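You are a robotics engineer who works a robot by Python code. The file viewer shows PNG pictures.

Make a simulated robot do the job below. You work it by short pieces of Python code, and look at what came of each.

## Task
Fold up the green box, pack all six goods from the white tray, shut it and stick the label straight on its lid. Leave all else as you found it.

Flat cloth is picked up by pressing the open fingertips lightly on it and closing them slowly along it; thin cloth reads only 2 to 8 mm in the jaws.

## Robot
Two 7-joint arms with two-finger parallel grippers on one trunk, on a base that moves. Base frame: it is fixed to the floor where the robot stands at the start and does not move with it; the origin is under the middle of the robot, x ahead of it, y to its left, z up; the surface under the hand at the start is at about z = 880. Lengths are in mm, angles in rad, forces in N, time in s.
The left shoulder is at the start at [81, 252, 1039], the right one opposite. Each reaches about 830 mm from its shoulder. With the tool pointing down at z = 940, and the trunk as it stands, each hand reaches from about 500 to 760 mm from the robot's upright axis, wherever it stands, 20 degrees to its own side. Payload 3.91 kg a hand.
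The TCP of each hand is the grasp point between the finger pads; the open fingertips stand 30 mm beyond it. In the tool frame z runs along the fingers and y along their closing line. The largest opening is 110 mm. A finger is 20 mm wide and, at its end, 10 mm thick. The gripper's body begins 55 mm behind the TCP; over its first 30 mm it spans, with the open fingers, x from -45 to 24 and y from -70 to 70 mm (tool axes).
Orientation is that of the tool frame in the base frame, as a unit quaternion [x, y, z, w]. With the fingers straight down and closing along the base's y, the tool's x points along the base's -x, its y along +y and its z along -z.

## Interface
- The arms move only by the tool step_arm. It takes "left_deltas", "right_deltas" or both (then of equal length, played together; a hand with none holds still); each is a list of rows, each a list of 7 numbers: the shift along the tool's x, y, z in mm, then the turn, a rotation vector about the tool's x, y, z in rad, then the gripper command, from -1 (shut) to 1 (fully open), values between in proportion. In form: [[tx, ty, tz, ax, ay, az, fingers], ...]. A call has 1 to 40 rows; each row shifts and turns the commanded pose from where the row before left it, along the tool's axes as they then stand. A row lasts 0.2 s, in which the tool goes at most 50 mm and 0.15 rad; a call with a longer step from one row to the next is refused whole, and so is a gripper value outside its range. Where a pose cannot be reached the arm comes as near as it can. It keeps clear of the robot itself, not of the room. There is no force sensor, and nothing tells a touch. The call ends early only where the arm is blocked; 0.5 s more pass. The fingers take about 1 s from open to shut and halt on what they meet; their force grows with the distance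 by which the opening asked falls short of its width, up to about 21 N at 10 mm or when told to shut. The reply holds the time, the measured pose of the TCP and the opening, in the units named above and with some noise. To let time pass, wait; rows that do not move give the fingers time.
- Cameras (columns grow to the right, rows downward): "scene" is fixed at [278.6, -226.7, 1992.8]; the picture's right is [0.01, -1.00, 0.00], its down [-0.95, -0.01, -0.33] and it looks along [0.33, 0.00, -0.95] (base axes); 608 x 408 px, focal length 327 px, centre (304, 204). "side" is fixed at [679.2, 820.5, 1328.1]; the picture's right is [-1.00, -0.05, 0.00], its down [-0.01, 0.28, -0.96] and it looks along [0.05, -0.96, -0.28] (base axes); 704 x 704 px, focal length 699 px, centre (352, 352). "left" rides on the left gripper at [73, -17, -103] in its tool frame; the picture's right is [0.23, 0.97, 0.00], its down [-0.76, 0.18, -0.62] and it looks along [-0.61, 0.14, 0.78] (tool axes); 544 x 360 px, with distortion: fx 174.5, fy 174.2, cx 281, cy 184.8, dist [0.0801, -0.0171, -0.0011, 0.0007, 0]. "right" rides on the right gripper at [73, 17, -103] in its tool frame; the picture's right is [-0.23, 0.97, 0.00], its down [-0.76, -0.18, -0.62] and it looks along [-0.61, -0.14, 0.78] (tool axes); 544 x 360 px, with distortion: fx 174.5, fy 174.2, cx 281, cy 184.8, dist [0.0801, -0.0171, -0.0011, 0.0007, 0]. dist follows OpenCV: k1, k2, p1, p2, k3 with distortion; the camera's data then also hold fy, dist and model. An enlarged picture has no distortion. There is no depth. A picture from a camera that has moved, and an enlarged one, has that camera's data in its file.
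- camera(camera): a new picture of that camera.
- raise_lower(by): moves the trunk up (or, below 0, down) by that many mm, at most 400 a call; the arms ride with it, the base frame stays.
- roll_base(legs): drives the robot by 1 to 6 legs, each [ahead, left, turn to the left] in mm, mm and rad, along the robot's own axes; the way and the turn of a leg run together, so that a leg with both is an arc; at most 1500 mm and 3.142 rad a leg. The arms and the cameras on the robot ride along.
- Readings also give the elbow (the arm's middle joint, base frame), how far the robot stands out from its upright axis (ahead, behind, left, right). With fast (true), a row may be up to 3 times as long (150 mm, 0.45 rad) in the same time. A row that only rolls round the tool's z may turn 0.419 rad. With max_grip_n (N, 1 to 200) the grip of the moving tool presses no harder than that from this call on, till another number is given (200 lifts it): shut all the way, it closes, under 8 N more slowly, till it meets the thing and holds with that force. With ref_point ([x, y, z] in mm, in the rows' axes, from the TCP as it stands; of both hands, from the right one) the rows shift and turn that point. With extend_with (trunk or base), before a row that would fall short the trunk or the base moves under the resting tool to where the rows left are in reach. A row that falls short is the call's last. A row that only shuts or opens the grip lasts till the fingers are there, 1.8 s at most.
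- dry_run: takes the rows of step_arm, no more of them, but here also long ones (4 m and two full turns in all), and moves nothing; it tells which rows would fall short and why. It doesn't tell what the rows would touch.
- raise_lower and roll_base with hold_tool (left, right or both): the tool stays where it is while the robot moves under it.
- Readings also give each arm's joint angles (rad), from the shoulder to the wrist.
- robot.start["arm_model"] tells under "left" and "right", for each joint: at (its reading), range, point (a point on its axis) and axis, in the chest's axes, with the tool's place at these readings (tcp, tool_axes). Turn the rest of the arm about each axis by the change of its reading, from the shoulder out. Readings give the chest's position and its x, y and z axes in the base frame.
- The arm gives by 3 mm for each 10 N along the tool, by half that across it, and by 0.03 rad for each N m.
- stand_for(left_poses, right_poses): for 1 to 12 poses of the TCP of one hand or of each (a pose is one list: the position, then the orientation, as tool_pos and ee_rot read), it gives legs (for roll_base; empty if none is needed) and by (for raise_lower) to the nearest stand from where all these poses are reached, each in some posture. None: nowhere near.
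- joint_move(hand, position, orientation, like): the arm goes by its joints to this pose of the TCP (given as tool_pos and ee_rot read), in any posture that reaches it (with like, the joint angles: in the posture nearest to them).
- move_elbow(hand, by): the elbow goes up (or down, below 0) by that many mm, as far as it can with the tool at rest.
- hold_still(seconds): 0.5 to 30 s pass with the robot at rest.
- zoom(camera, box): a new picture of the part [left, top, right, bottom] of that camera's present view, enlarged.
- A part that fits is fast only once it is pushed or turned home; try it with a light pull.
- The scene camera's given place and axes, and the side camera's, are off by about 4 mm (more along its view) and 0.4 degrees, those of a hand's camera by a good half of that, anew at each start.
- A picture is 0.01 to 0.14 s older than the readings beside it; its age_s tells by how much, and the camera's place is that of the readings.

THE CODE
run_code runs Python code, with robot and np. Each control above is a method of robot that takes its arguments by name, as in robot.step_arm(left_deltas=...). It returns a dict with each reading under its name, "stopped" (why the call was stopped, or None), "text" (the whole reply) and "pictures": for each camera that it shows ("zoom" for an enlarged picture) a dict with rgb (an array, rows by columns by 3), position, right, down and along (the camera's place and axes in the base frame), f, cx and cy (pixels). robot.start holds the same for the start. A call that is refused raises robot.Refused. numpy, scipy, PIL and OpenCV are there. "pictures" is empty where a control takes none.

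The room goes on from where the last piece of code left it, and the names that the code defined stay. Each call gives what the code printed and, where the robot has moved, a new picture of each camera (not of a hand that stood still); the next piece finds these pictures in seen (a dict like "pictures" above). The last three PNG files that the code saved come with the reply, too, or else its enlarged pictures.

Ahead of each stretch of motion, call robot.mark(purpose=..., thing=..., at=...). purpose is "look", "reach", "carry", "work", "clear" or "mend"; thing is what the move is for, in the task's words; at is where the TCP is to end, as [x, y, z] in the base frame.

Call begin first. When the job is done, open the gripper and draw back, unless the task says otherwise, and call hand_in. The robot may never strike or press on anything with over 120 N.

Request:
begin()

```text
The code runs in /workdir/runs/start0.
clock: 0.0
left_tool_pos: [426.0, -63.8, 1121.9]
left_ee_rot: [0.0, 1.0, -0.001, 0.0]
left_opening: 110.0
left_joint angles: [2.548, -0.047, -1.185, 1.318, -1.251, 1.998, -1.63]
left_elbow: [382.6, 207.9, 1175.8]
right_tool_pos: [386.4, -422.5, 1083.8]
right_ee_rot: [0.0, 1.0, 0.0, 0.0]
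right_opening: 110.1
right_joint angles: [0.569, 2.046, 0.419, 1.901, 2.157, -1.751, 0.492]
right_elbow: [107.0, -544.0, 1201.6]
trunk travel left (down, up): [-300.0, 214.0]
robot x, y, heading: [0.5, 1.9, 0.004]
stands out: [479.0, 316.0, 313.0, 621.0]
chest position: [64.5, 0.3, 1049.8]
chest axes: [[0.8328, 0.0, -0.5536], [0.0, 1.0, 0.0], [0.5536, 0.0, 0.8328]]
at 0 s; pictures: scene, right, left, side
```

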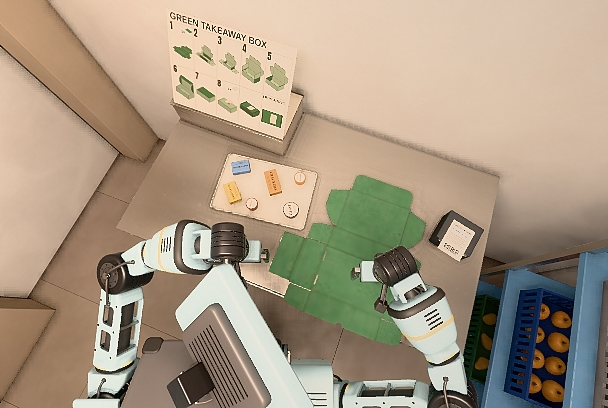

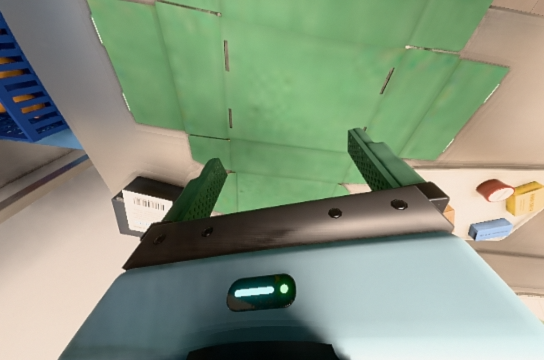

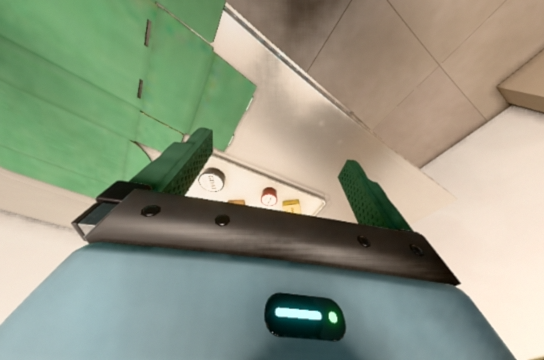

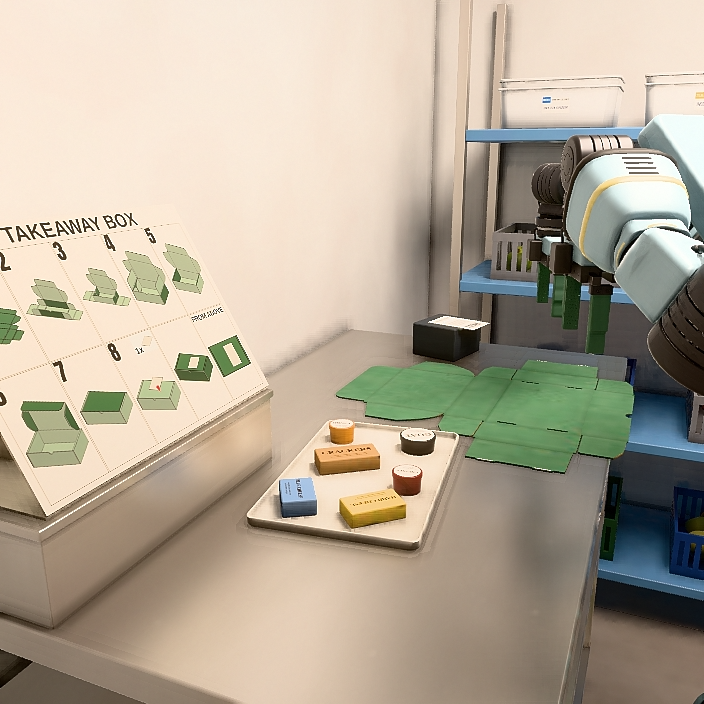

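```python
from PIL import Image
import cv2, json
def save(p,name):
    Image.fromarray(p['rgb'] if isinstance(p,dict) else p).save(name)
print(robot.start.keys())
print(robot.start['arm_model'])
z=robot.zoom(camera='scene',box=[160,0,310,150]); save(z['pictures']['zoom'],'a.png')
print({k:v for k,v in z['pictures']['zoom'].items() if k!='rgb'}, z['pictures']['zoom']['rgb'].shape)
z=robot.zoom(camera='side',box=[0,200,290,520]); save(z['pictures']['zoom'],'b.png')
z=robot.zoom(camera='scene',box=[255,160,495,360]); save(z['pictures']['zoom'],'c.png')
```

```text
dict_keys(['stopped', 'text', 'clock', 'left_tool_pos', 'left_ee_rot', 'left_opening', 'left_joint angles', 'left_elbow', 'right_tool_pos', 'right_ee_rot', 'right_opening', 'right_joint angles', 'right_elbow', 'trunk travel left (down, up)', 'robot x, y, heading', 'stands out', 'chest position', 'chest axes', 'pictures', 'arm_model'])
{'left': {'at': [2.54818, -0.048, -1.18508, 1.3172, -1.25158, 1.99927, -1.62944], 'range': [[-1.15192, 2.96706], [-0.40143, 2.56563], [-2.56563, 2.56563], [0.03491, 2.51327], [-2.86234, 2.86234], [-2.00713, 2.00713], [-3.00197, 3.00197]], 'point': [[20.0, 182.0, 0.0], [20.0, 252.0, 0.0], [75.8, 247.2, 82.7], [195.8, 208.3, 280.8], [196.3, 124.6, 340.5], [157.5, -65.1, 419.0], [187.9, -65.1, 373.2]], 'axis': [[0.0, -1.0, 0.0], [-0.8291, 0.0, 0.5592], [-0.5585, 0.0479, -0.8281], [0.7581, -0.3757, -0.533], [0.1858, 0.9079, -0.3758], [0.8315, 0.0585, 0.5524], [-0.5534, 0.0003, 0.8329]], 'slides': [False, False, False, False, False, False, False], 'tcp': [262.6, -65.1, 260.7], 'tool_axes': [[-0.8329, 0.0001, -0.5534], [0.0003, 1.0, -0.0002], [0.5534, -0.0003, -0.8329]]}, 'right': {'at': [0.56985, 2.04483, 0.4194, 1.90154, 2.15688, -1.75126, 0.49183], 'range': [[-1.15192, 2.96706], [-0.40143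, 2.56563], [-2.56563, 2.56563], [0.03491, 2.51327], [-2.86234, 2.86234], [-2.00713, 2.00713], [-3.00197, 3.00197]], 'point': [[20.0, -182.0, 0.0], [20.0, -252.0, 0.0], [-4.6, -340.8, 38.4], [-44.8, -542.5, 151.8], [15.0, -520.3, 232.4], [145.1, -423.2, 364.0], [175.5, -423.2, 318.2]], 'axis': [[0.0, -1.0, 0.0], [-0.842, 0.0, -0.5395], [-0.2463, -0.8897, 0.3843], [-0.7813, 0.4169, 0.4645], [0.6224, 0.4647, 0.6298], [0.3933, -0.8814, 0.2617], [0.554, 0.0, -0.8325]], 'slides': [False, False, False, False, False, False, False], 'tcp': [250.3, -423.2, 205.8], 'tool_axes': [[-0.8325, -0.0002, -0.554], [-0.0002, 1.0, -0.0002], [0.554, 0.0, -0.8325]]}}
{'position': array([ 278.6, -226.7, 1992.8]), 'right': array([ 0.0105, -0.9999,  0.    ]), 'down': array([-0.9455, -0.0099, -0.3256]), 'along': array([ 0.3256,  0.0034, -0.9455]), 'f': 890.4, 'cx': 491.7, 'cy': 554.9, 'age_s': 0.097} (408, 608, 3)
at 0 s; pictures: a.png, b.png, c.png
```

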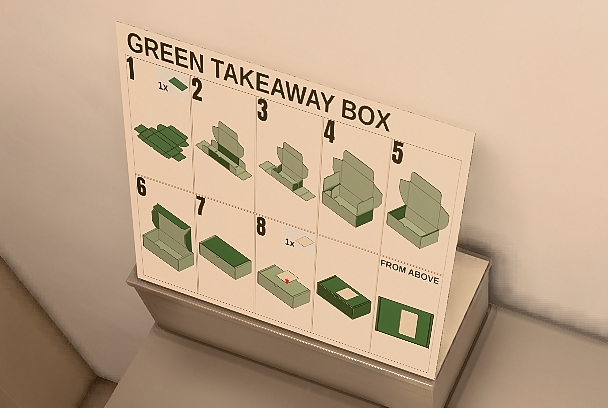

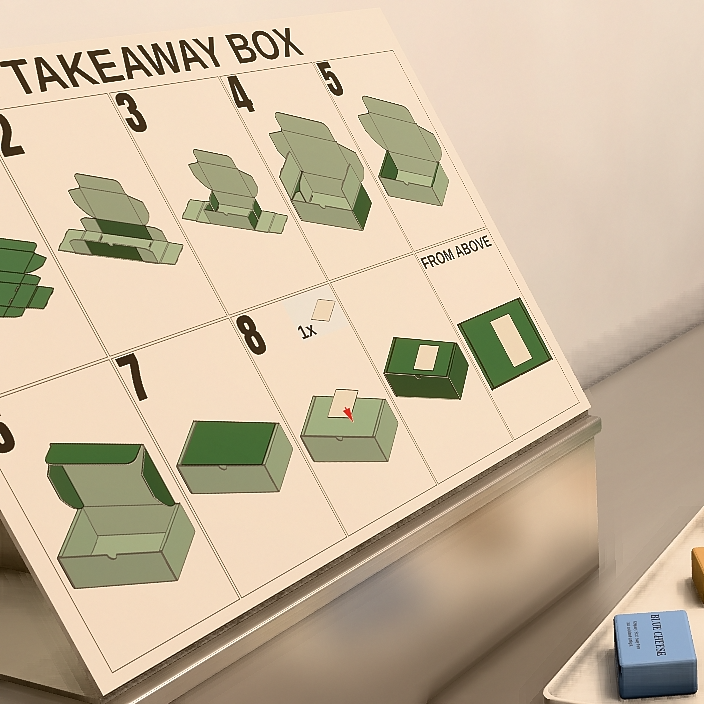

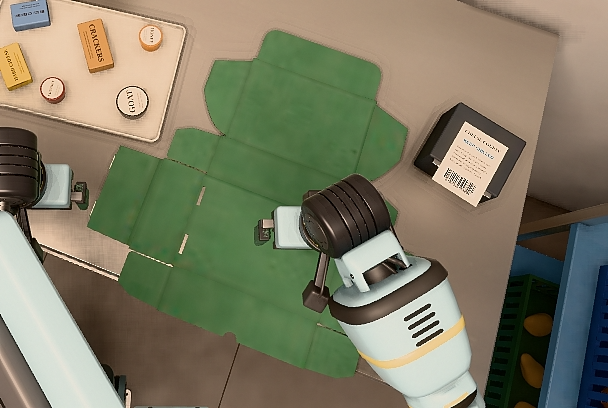

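```python
z=robot.zoom(camera='side',box=[20,245,140,365]); save(z['pictures']['zoom'],'a.png')
z=robot.zoom(camera='side',box=[105,225,225,345]); save(z['pictures']['zoom'],'b.png')
z=robot.zoom(camera='side',box=[10,370,140,500]); save(z['pictures']['zoom'],'c.png')
```

```text
at 0 s; pictures: a.png, b.png, c.png
```

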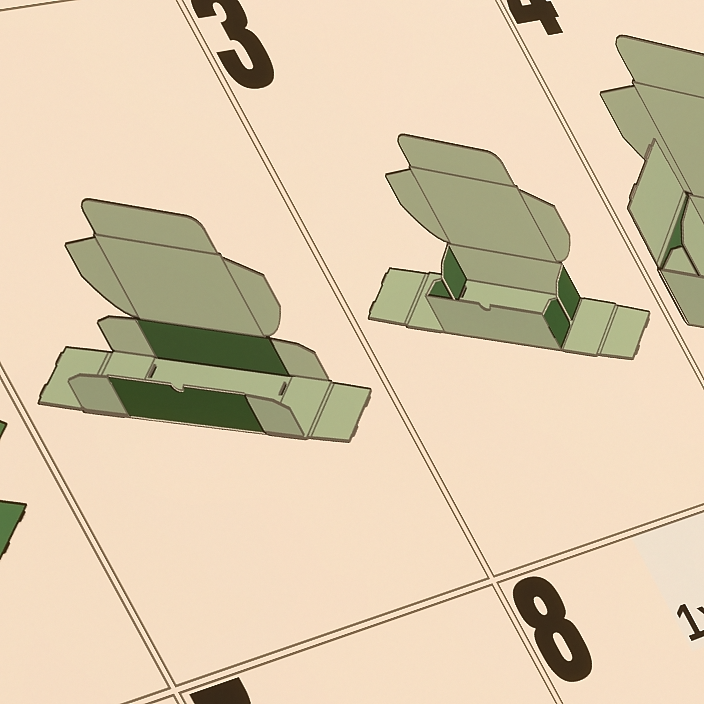

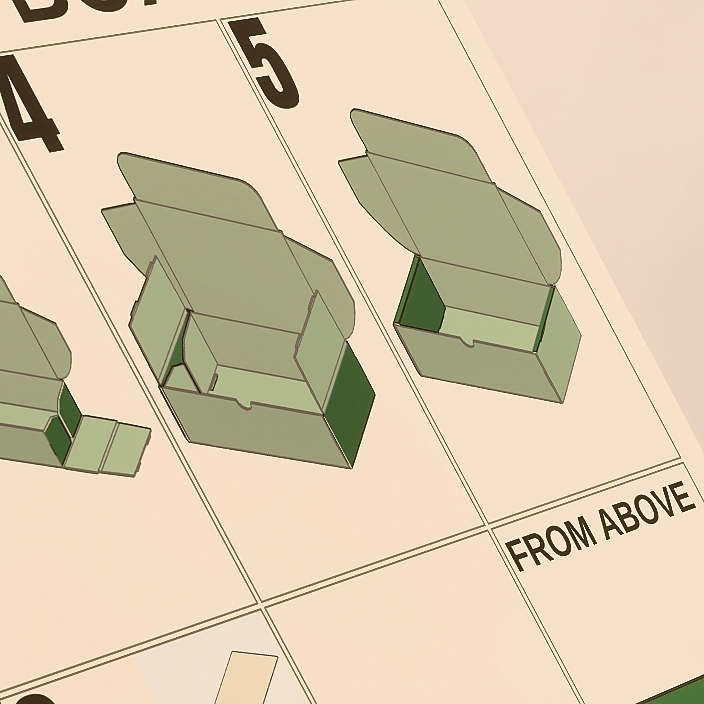

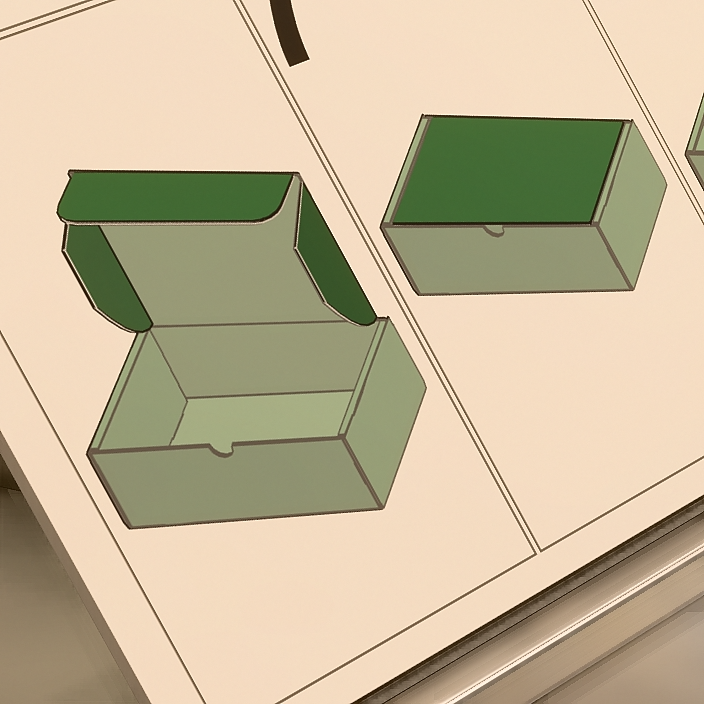

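```python
z=robot.zoom(camera='side',box=[130,310,260,440]); save(z['pictures']['zoom'],'a.png')
z=robot.zoom(camera='side',box=[325,260,645,580]); save(z['pictures']['zoom'],'b.png')
z=robot.zoom(camera='scene',box=[168,20,268,90]); save(z['pictures']['zoom'],'c.png')
```

```text
at 0 s; pictures: a.png, b.png, c.png
```

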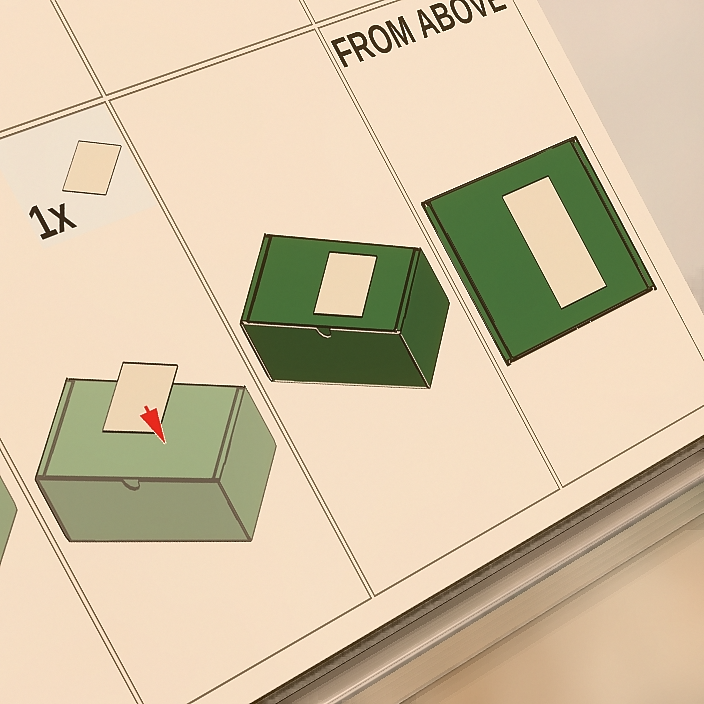

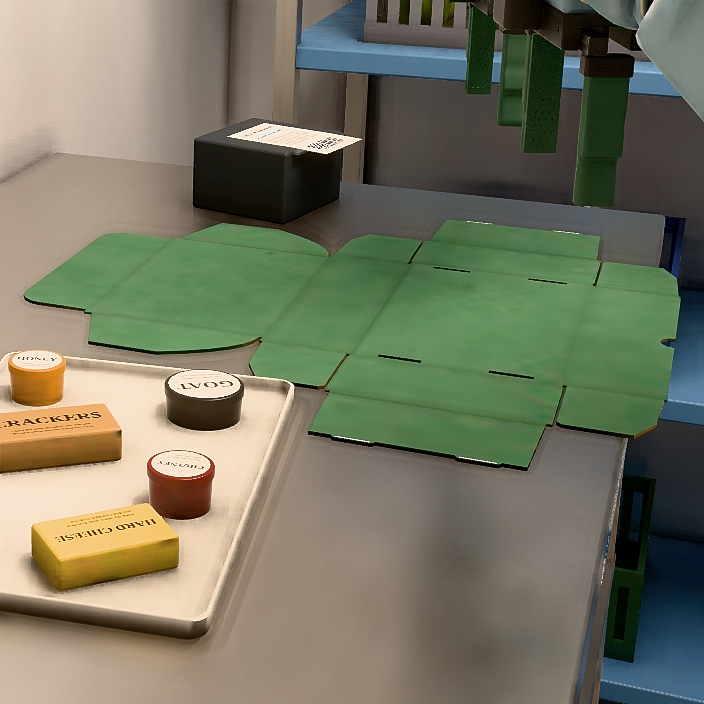

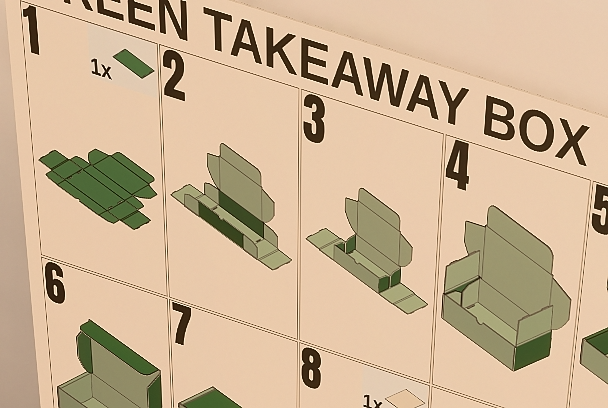

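```python
from scipy.spatial.transform import Rotation as Rot, Slerp
DIST=np.array([0.0801,-0.0171,-0.0011,0.0007,0])
def ray(p,u,v):
    if p.get('dist') is not None:
        K=np.array([[p['f'],0,p['cx']],[0,p.get('fy',p['f']),p['cy']],[0,0,1]])
        x,y=cv2.undistortPoints(np.array([[[u,v]]],float),K,np.array(p['dist'],float))[0,0]
    else:
        x=(u-p['cx'])/p['f']; y=(v-p['cy'])/p['f']
    d=np.array(p['along'])+x*np.array(p['right'])+y*np.array(p['down'])
    return np.array(p['position'],float),d/np.linalg.norm(d)
def onz(p,u,v,z):
    o,d=ray(p,u,v); return o+d*(z-o[2])/d[2]
def proj(p,X):
    X=np.asarray(X,float)-np.array(p['position'])
    a=X@np.array(p['along']); x=X@np.array(p['right'])/a; y=X@np.array(p['down'])/a
    if p.get('dist') is not None:
        k1,k2,p1,p2,k3=p['dist']; r2=x*x+y*y; r2=np.minimum(r2,4.5); g=1+k1*r2+k2*r2*r2
        x,y=x*g+2*p1*x*y+p2*(r2+2*x*x), y*g+p1*(r2+2*y*y)+2*p2*x*y
    u=p['cx']+p['f']*x; v=p['cy']+p.get('fy',p['f'])*y
    u=np.where(a>0,u,-1e4)
    return np.stack([u,v],-1)
def tri(obs):
    A=np.zeros((3,3));b=np.zeros(3)
    for p,u,v in obs:
        o,d=ray(p,u,v); M=np.eye(3)-np.outer(d,d); A+=M;b+=M@o
    X=np.linalg.solve(A,b)
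    return X,[float(np.linalg.norm(np.cross(X-ray(p,u,v)[0],ray(p,u,v)[1]))) for p,u,v in obs]
def zoom(c,box): return robot.zoom(camera=c,box=[int(b) for b in box])['pictures']['zoom']
def ortho(ps,O,ex,ey,xr,yr,s=2,grid=50):
    # picture: right = ex, up = ey
    if isinstance(ps,dict): ps=[ps]
    xs=np.arange(xr[0],xr[1],1/s); ys=np.arange(yr[1],yr[0],-1/s)
    X=np.array(O)+xs[None,:,None]*np.array(ex)+ys[:,None,None]*np.array(ey)
    acc=np.zeros(X.shape,np.float32);w=np.zeros(X.shape[:2],np.float32)
    for p in ps:
        uv=proj(p,X).astype(np.float32)
        h,wd=p['rgb'].shape[:2]
        m=((uv[...,0]>=0)&(uv[...,0]<wd-1)&(uv[...,1]>=0)&(uv[...,1]<h-1)).astype(np.float32)
        acc+=cv2.remap(np.ascontiguousarray(p['rgb']),uv[...,0]-0.5*0,uv[...,1]-0.5*0,cv2.INTER_CUBIC)*m[...,None]; w+=m
    im=(acc/np.maximum(w,1)[...,None]).clip(0,255).astype(np.uint8).copy()
    if grid:
        for gx in range(int(np.ceil(xr[0]/grid))*grid,xr[1],grid):
            for gy in range(int(np.ceil(yr[0]/grid))*grid,yr[1]+1,grid):
                cv2.drawMarker(im,(int(round((gx-xr[0])*s)),int(round((yr[1]-gy)*s))),(255,0,0),cv2.MARKER_CROSS,7,1)
            cv2.putText(im,str(gx),(int((gx-xr[0])*s)-10,12),0,0.4,(0,0,255),1)
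        for gy in range(int(np.ceil(yr[0]/grid))*grid,yr[1]+1,grid):
            cv2.putText(im,str(gy),(0,int((yr[1]-gy)*s)+4),0,0.4,(0,0,255),1)
    return im
def tiles(c,box,w,h):
    out=[]
    for x in range(box[0],box[2],w-6):
        for y in range(box[1],box[3],h-6):
            W,H=(608,408) if c=='scene' else (704,704)
            x0=min(x,W-w);y0=min(y,H-h)
            out.append(zoom(c,[x0,y0,x0+w,y0+h]))
    return out
S0=robot.start['pictures']
print({k:v for k,v in S0['right'].items() if k!='rgb'})
T0=tiles('scene',[110,100,510,360],102,68)
D0=tiles('side',[240,300,640,560],118,118)
save(ortho(T0,[0,0,880],[0,-1,0],[1,0,0],[-450,950],[150,1050],s=0.9,grid=100),'a.png')
save(ortho(D0,[0,0,880],[0,-1,0],[1,0,0],[-450,950],[150,1050],s=0.9,grid=100),'b.png')
```

```text
{'position': array([ 313.7, -406.9, 1185.8]), 'right': array([0.2272, 0.9739, 0.0011]), 'down': array([ 0.7613, -0.1783,  0.6234]), 'along': array([ 0.6072, -0.1408, -0.7819]), 'f': 174.5, 'cx': 281.0, 'cy': 184.8, 'fy': 174.2, 'dist': array([ 0.0801, -0.0171, -0.0011,  0.0007,  0.    ]), 'model': 'radial', 'age_s': 0.046}
at 0 s; pictures: a.png, b.png
```

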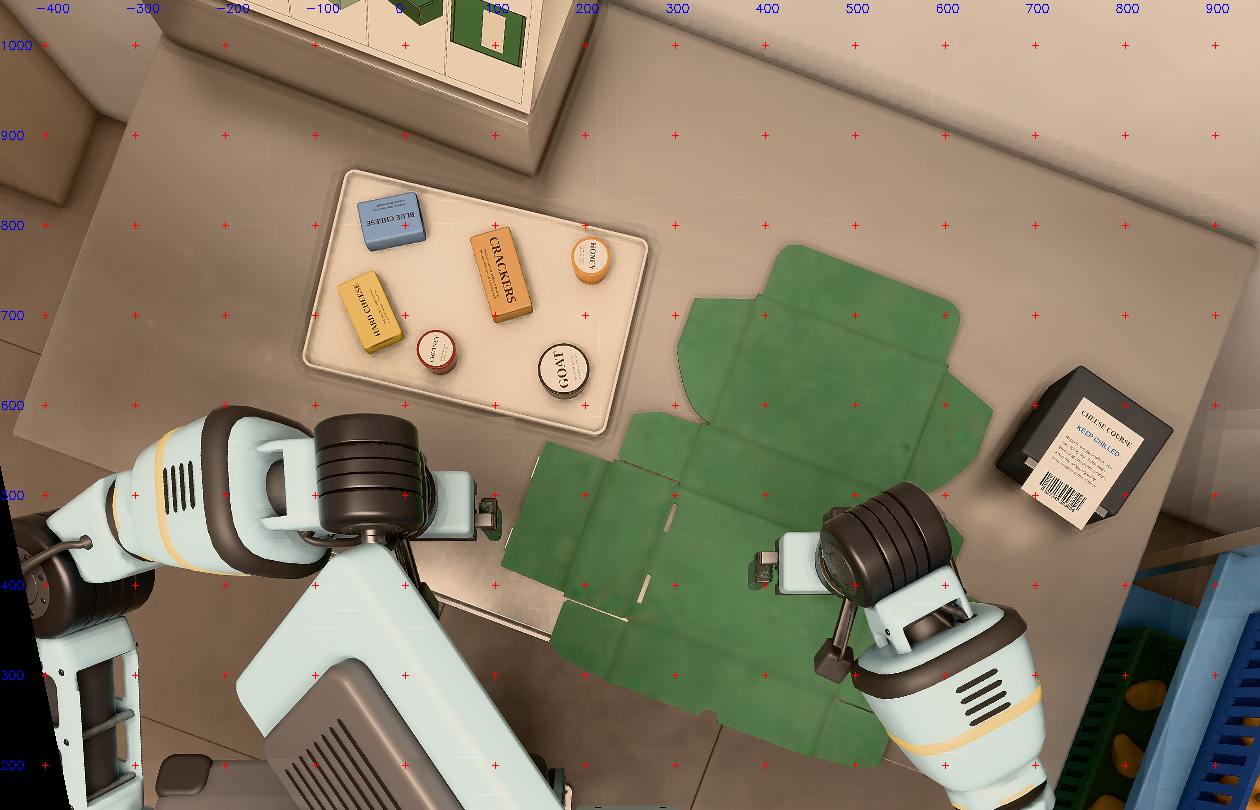

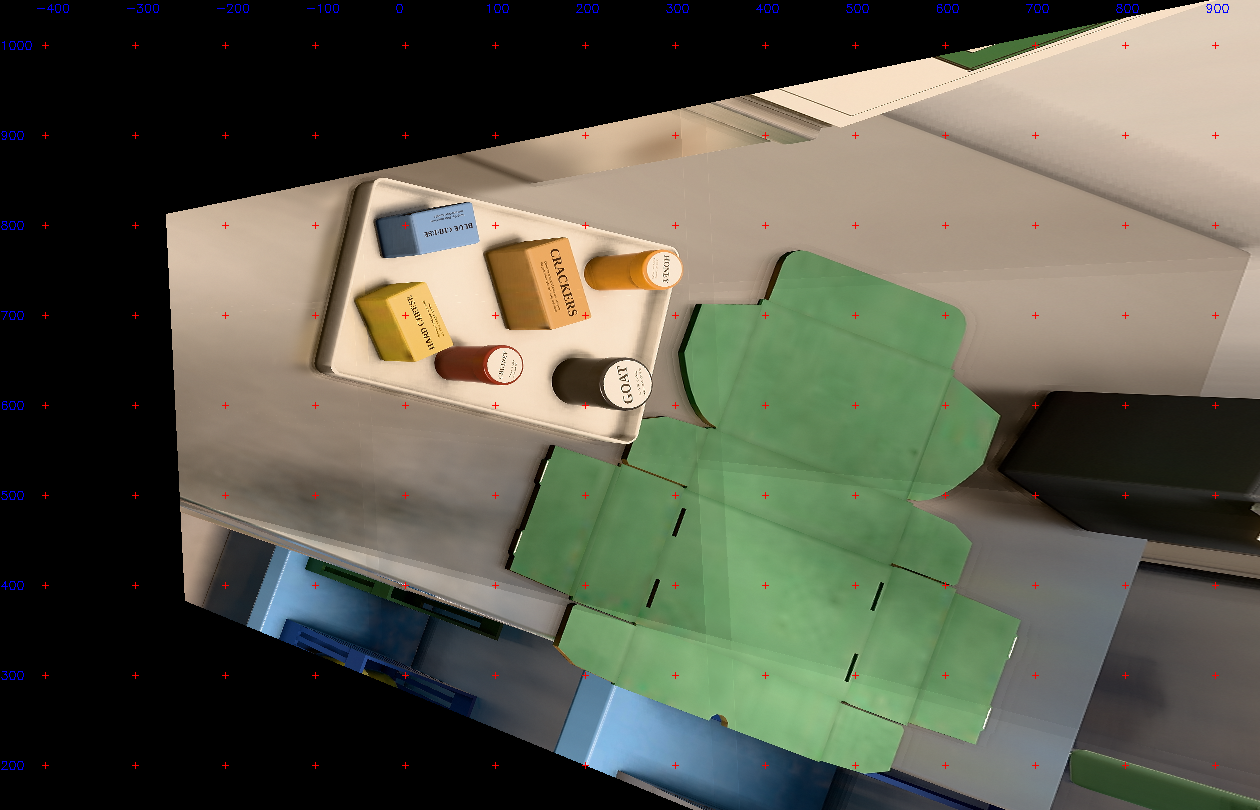

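```python
th=np.radians(-21.0)
def frame(cx,cy,th):
    V=np.array([np.cos(th),np.sin(th),0]);U=np.array([np.sin(th),-np.cos(th),0]);return np.array([cx,cy,880.]),U,V
O,U,V=frame(393,-390,th)
R0=[zoom('right',b) for b in ([60,0,330,180],[270,0,540,180])]
save(ortho(T0,O+[0,0,3],U,V,[-320,320],[-190,410],s=2),'a.png')
save(ortho(D0,O+[0,0,3],U,V,[-320,320],[-190,410],s=2),'b.png')
save(ortho(S0['right'],O+[0,0,3],U,V,[-320,320],[-190,410],s=2),'c.png')
```

```text
at 0 s; pictures: a.png, b.png, c.png
```

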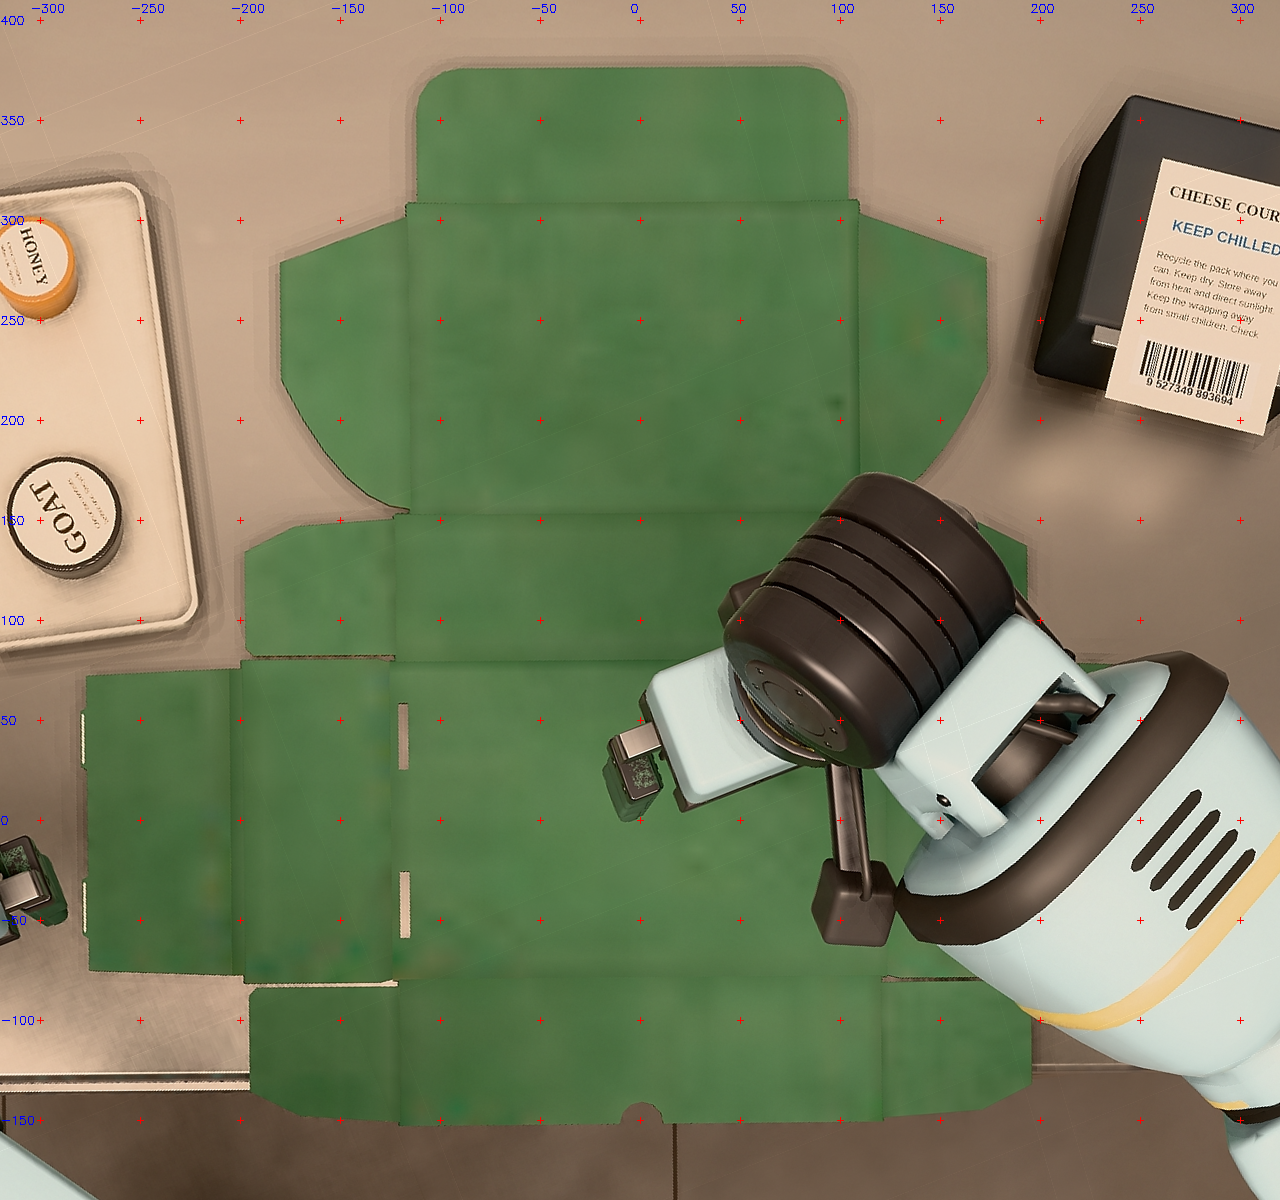

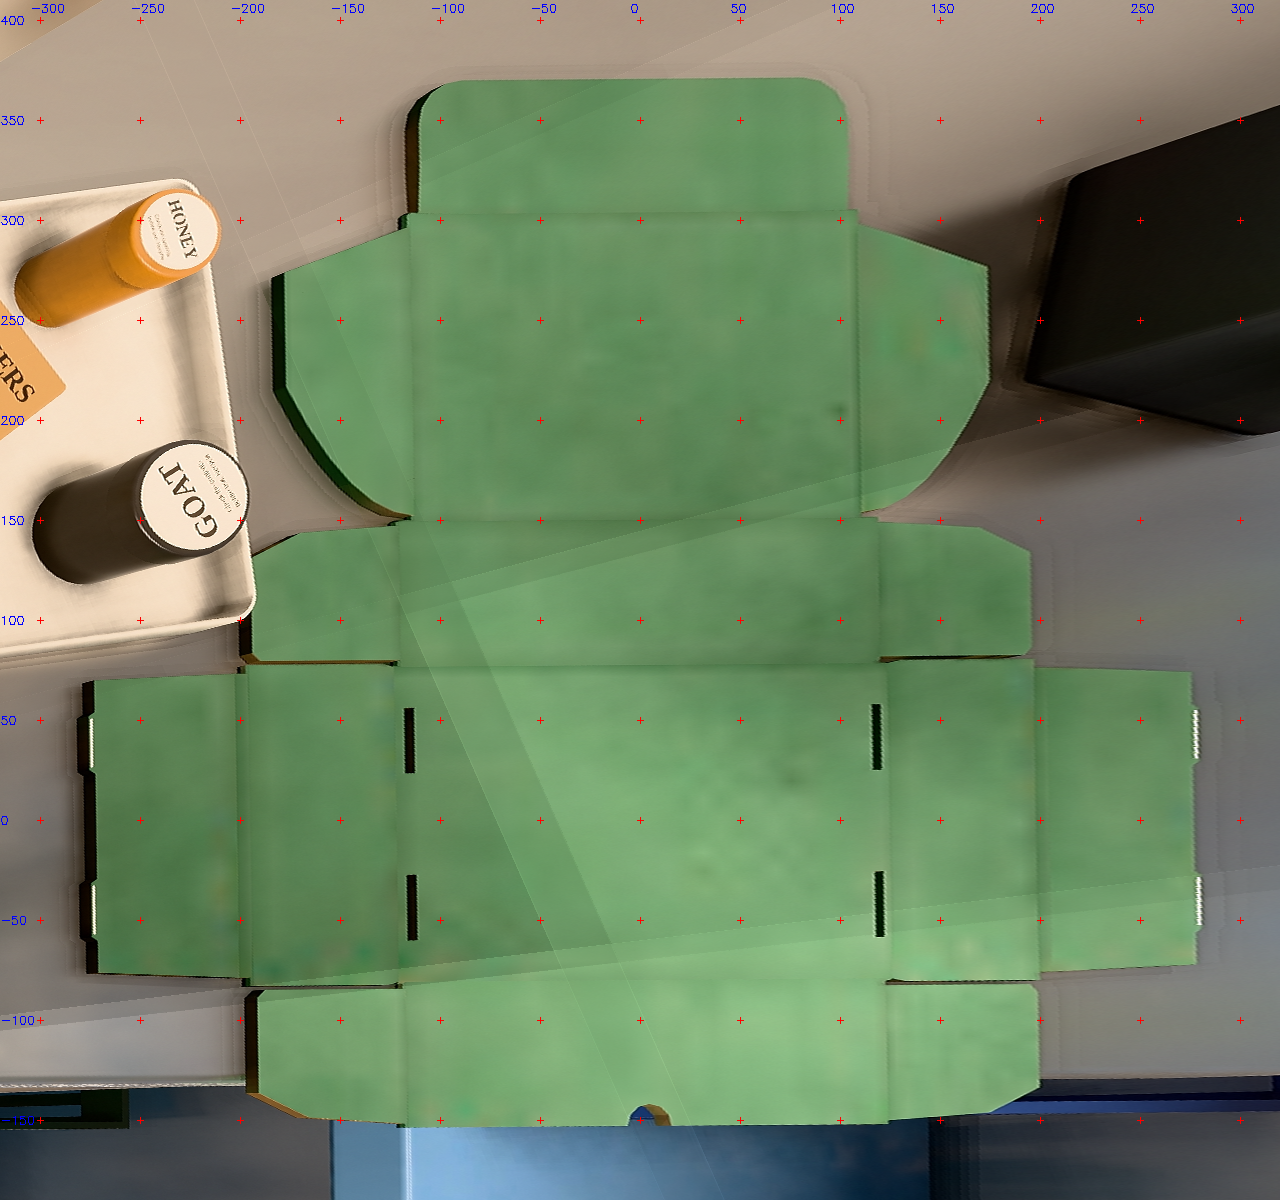

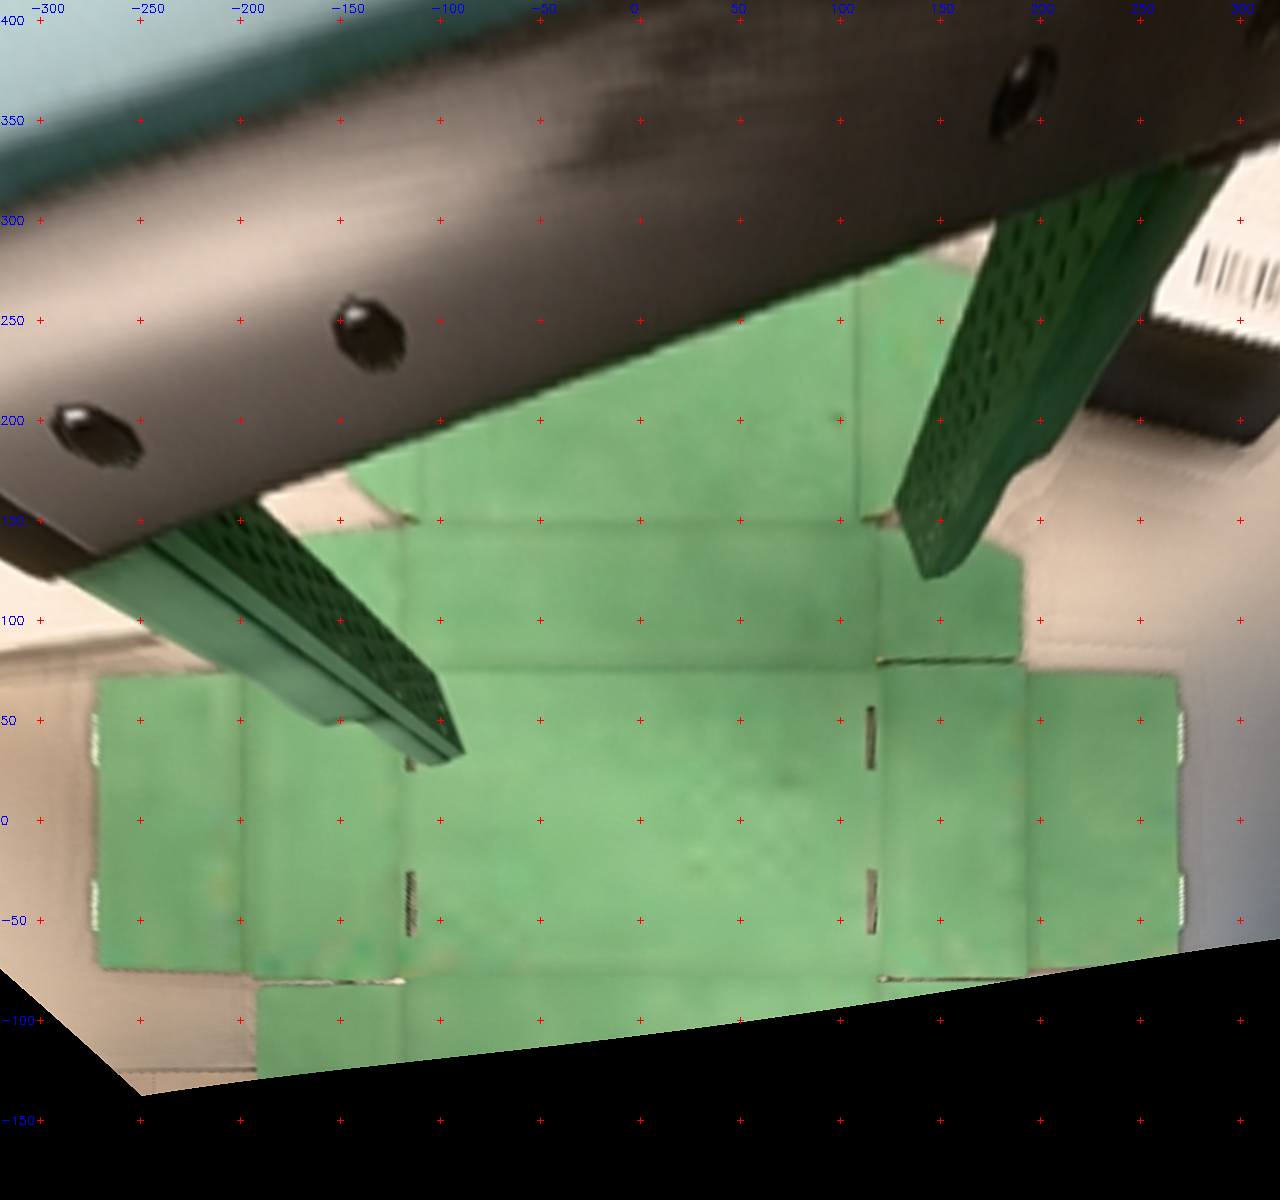

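```python
save(zoom('side',[510,235,630,355]),'a.png')
save(zoom('side',[395,290,505,400]),'b.png')
save(zoom('side',[455,400,575,520]),'c.png')
```

```text
at 0 s; pictures: a.png, b.png, c.png
```

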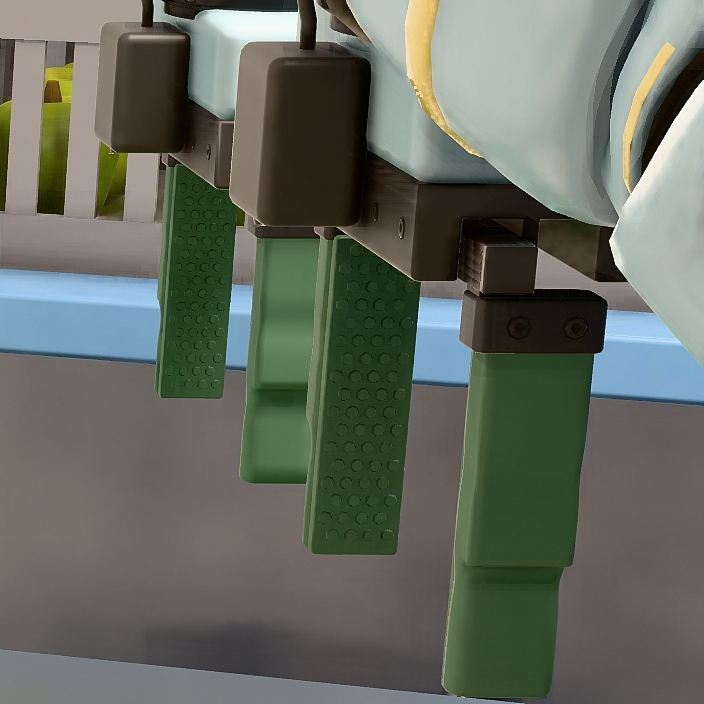

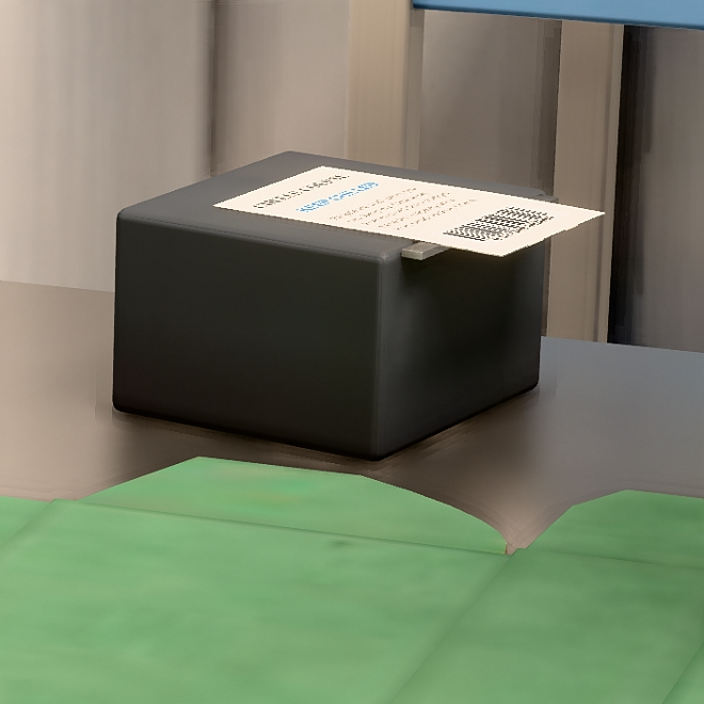

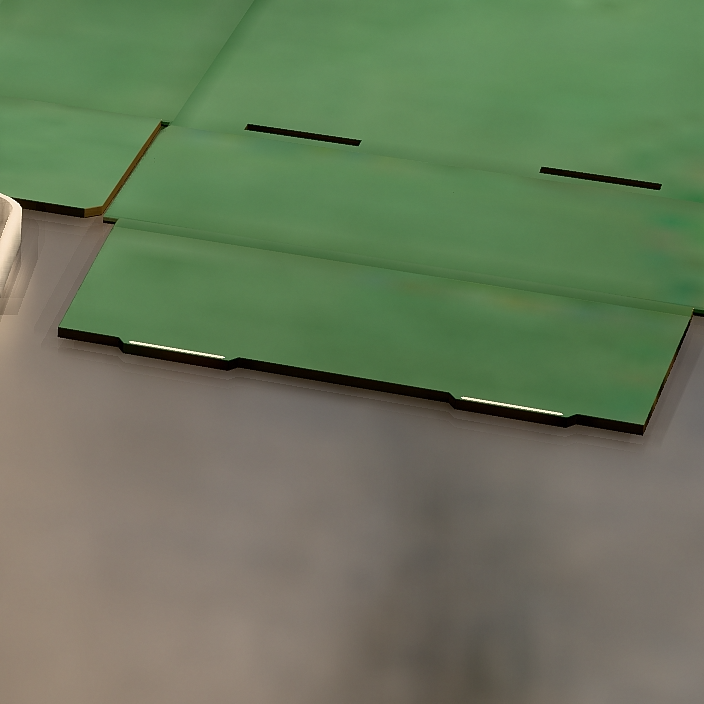

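```python
def Rq(q): return Rot.from_quat(q).as_matrix()
ST=dict(robot.start)
def pose(h,r=None):
    r=r or ST
    return np.array(r[h+'_tool_pos'],float),Rq(r[h+'_ee_rot'])
def finger_edges(P,R,op):
    E=[]
    for s in (1,-1):
        c=[np.array([x,s*(op/2+y),z]) for z in (30,-55) for x,y in ((-10,0),(10,0),(10,10),(-10,10))]
        for i in range(4):
            E+= [(c[i],c[(i+1)%4]),(c[i],c[i+4])]
    return [(P+R@a,P+R@b) for a,b in E]
def draw(p,E,col=(255,0,0),im=None,k=1):
    if im is None:
        im=np.ascontiguousarray(p['rgb']).copy()
        if k!=1: im=cv2.resize(im,None,fx=k,fy=k,interpolation=cv2.INTER_CUBIC)
    for a,b in E:
        pts=proj(p,np.linspace(a,b,8))
        if (np.abs(pts)>5000).any(): continue
        cv2.polylines(im,[((pts*k+(k-1)/2)*16).astype(np.int32)],False,col,1,cv2.LINE_AA,4)
    return im
E=finger_edges(*pose('left'),110)+finger_edges(*pose('right'),110)
save(draw(zoom('side',[510,245,630,365]),E),'a.png')
zr=zoom('right',[150,100,420,280]); zl=zoom('left',[150,100,420,280])
save(draw(zr,finger_edges(*pose('right'),110),k=2),'b.png')
save(draw(zl,finger_edges(*pose('left'),110),k=2),'c.png')
```

```text
at 0 s; pictures: a.png, b.png, c.png
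```

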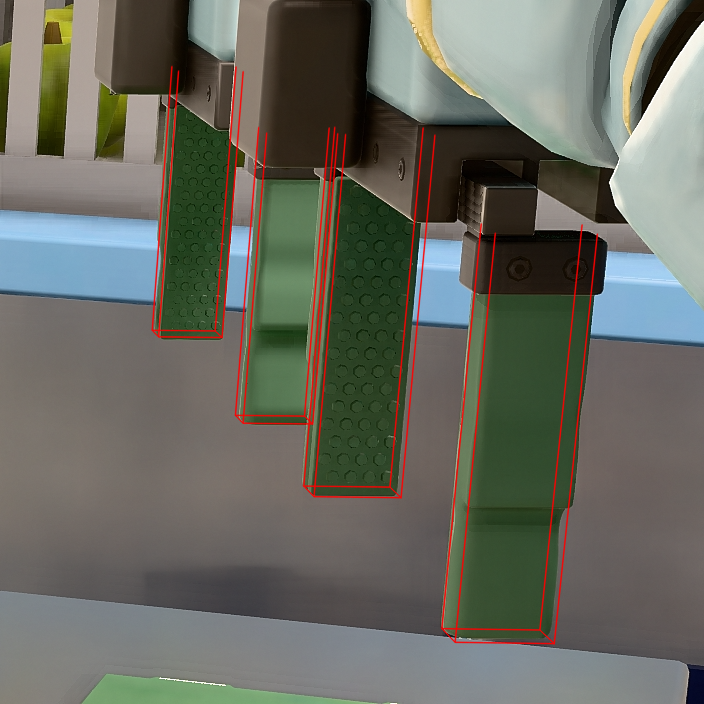

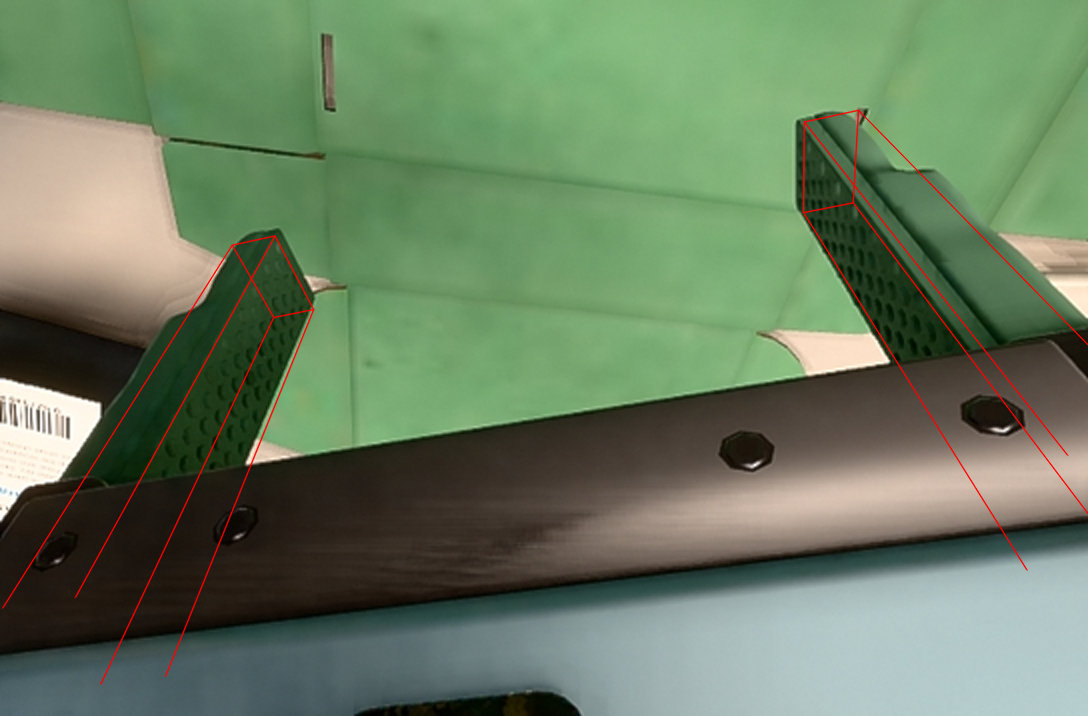

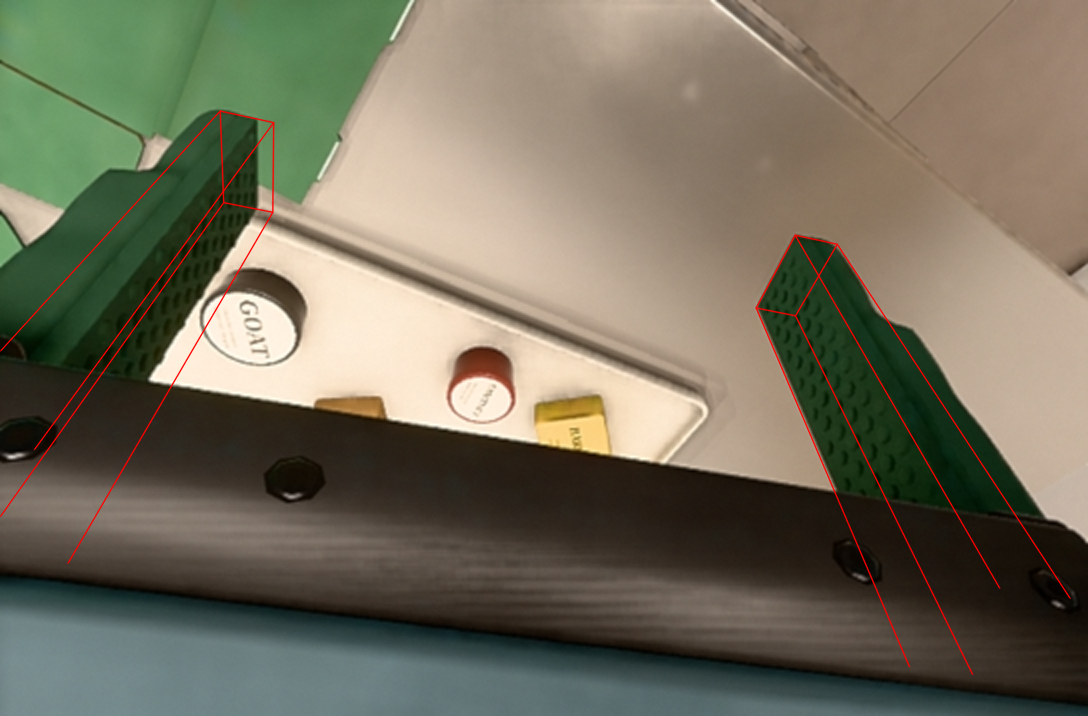

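```python
from scipy.optimize import least_squares
def o2w(px,py): return O+[0,0,3]+U*(px/2-320)+V*(410-py/2)
feat={'slf':dict(scene=(403,736.5),side=(409.5,740.5)),
'sln':dict(scene=(405,905),side=(412,907.5),right=(411,904)),
'srf':dict(side=(876.5,737),right=(871,738)),
'srn':dict(side=(879.5,904),right=(872,902)),
'ilf':dict(scene=(86.5,676),side=(94,681),right=(97,678)),
'iln':dict(scene=(89.5,970),side=(98,973),right=(99,968)),
'irf':dict(side=(1191,672),right=(1178,676)),
'spot':dict(scene=(836,402),side=(839,410),right=(838,417)),
'lfr':dict(scene=(859,200),side=(857,209)),
'lfl':dict(scene=(406,204),side=(407,214)),
'frf':dict(scene=(986,258),side=(987,266)),
'flf':dict(scene=(280.5,263),side=(285,275)),
'fwl':dict(scene=(399,1126),side=(403,1127)),
'fwr':dict(scene=(882,1121),side=(888,1123)),
'slitR':dict(scene=(884,978),right=(880,979)),
'slitL':dict(scene=(395,983),right=(403,981)),
}
base={'scene':T0[0],'side':D0[0],'right':S0['right'],'left':S0['left']}
obs=[]
for k,d in feat.items():
    for c,(px,py) in d.items():
        dd=o2w(px,py)-base[c]['position']; obs.append((k,c,dd/np.linalg.norm(dd)))
PL,RL=pose('left');PR,RR=pose('right')
zs=zoom('side',[510,245,630,365])
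known=[('side',ray(zs,354,495)[1],PL+RL@[0,-55,30]),('side',ray(zs,191,338)[1],PR+RR@[0,-55,30]),('side',ray(zs,498,638)[1],PL+RL@[0,65,30]),
('right',ray(zr,279/2,229/2)[1],PR+RR@[10,-55,30]),('right',ray(zr,316/2,303/2)[1],PR+RR@[-10,-55,30]),
('right',ray(zr,797/2,119/2)[1],PR+RR@[10,55,30]),('right',ray(zr,797/2,209/2)[1],PR+RR@[-10,55,30])]
names=list(feat);cams=['scene','side','right']
def res(x):
    r=[];C={c:x[6*i:6*i+6] for i,c in enumerate(cams)};z=x[18]
    for c in cams:
        s=0.55 if c=='right' else 1
        r+=list(C[c][:3]/(3.5*s))+list(C[c][3:]/(0.005*s))
    for k,c,d in obs:
        X=np.r_[x[19+2*names.index(k):21+2*names.index(k)],z]
        dd=Rot.from_rotvec(C[c][3:]).apply(d); r+=list(np.cross(X-base[c]['position']-C[c][:3],dd)/0.6)
    for c,d,X in known:
        dd=Rot.from_rotvec(C[c][3:]).apply(d); r+=list(np.cross(X-base[c]['position']-C[c][:3],dd)/0.6)
    return np.array(r)
x0=np.r_[np.zeros(18),883,np.concatenate([o2w(*list(feat[k].values())[0])[:2] for k in names])]
sol=least_squares(res,x0,x_scale='jac');x=sol.x
np.set_printoptions(precision=3,suppress=True,linewidth=160)
print(x[:18].reshape(3,6),x[18],np.sqrt(np.linalg.inv(sol.jac.T@sol.jac)[18,18]),sol.cost)
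for i,k in enumerate(names):
    X=np.r_[x[19+2*i:21+2*i],880]-O; print(k,round(X@U,1),round(X@V,1))
BA=x.copy()
```

```text
[[ 0.612 -0.467 -5.329 -0.001  0.002 -0.   ]
 [-1.096  3.687  1.157 -0.    -0.003  0.001]
 [-1.013  0.4    3.755 -0.003  0.001  0.004]] 882.5370008000539 0.6157880443170249 14.678181990836434
slf -116.4 40.0
sln -115.5 -43.7
srf 117.1 41.9
srn 118.0 -41.5
ilf -274.0 70.0
iln -272.6 -76.4
irf 273.3 74.4
spot 99.4 205.9
lfr 110.4 307.2
lfl -115.1 304.9
frf 173.8 278.2
flf -177.1 274.7
fwl -118.7 -153.8
fwr 122.0 -151.5
slitR 122.6 -80.3
slitL -120.0 -82.5
at 0 s; pictures: 056_zoom.png
```

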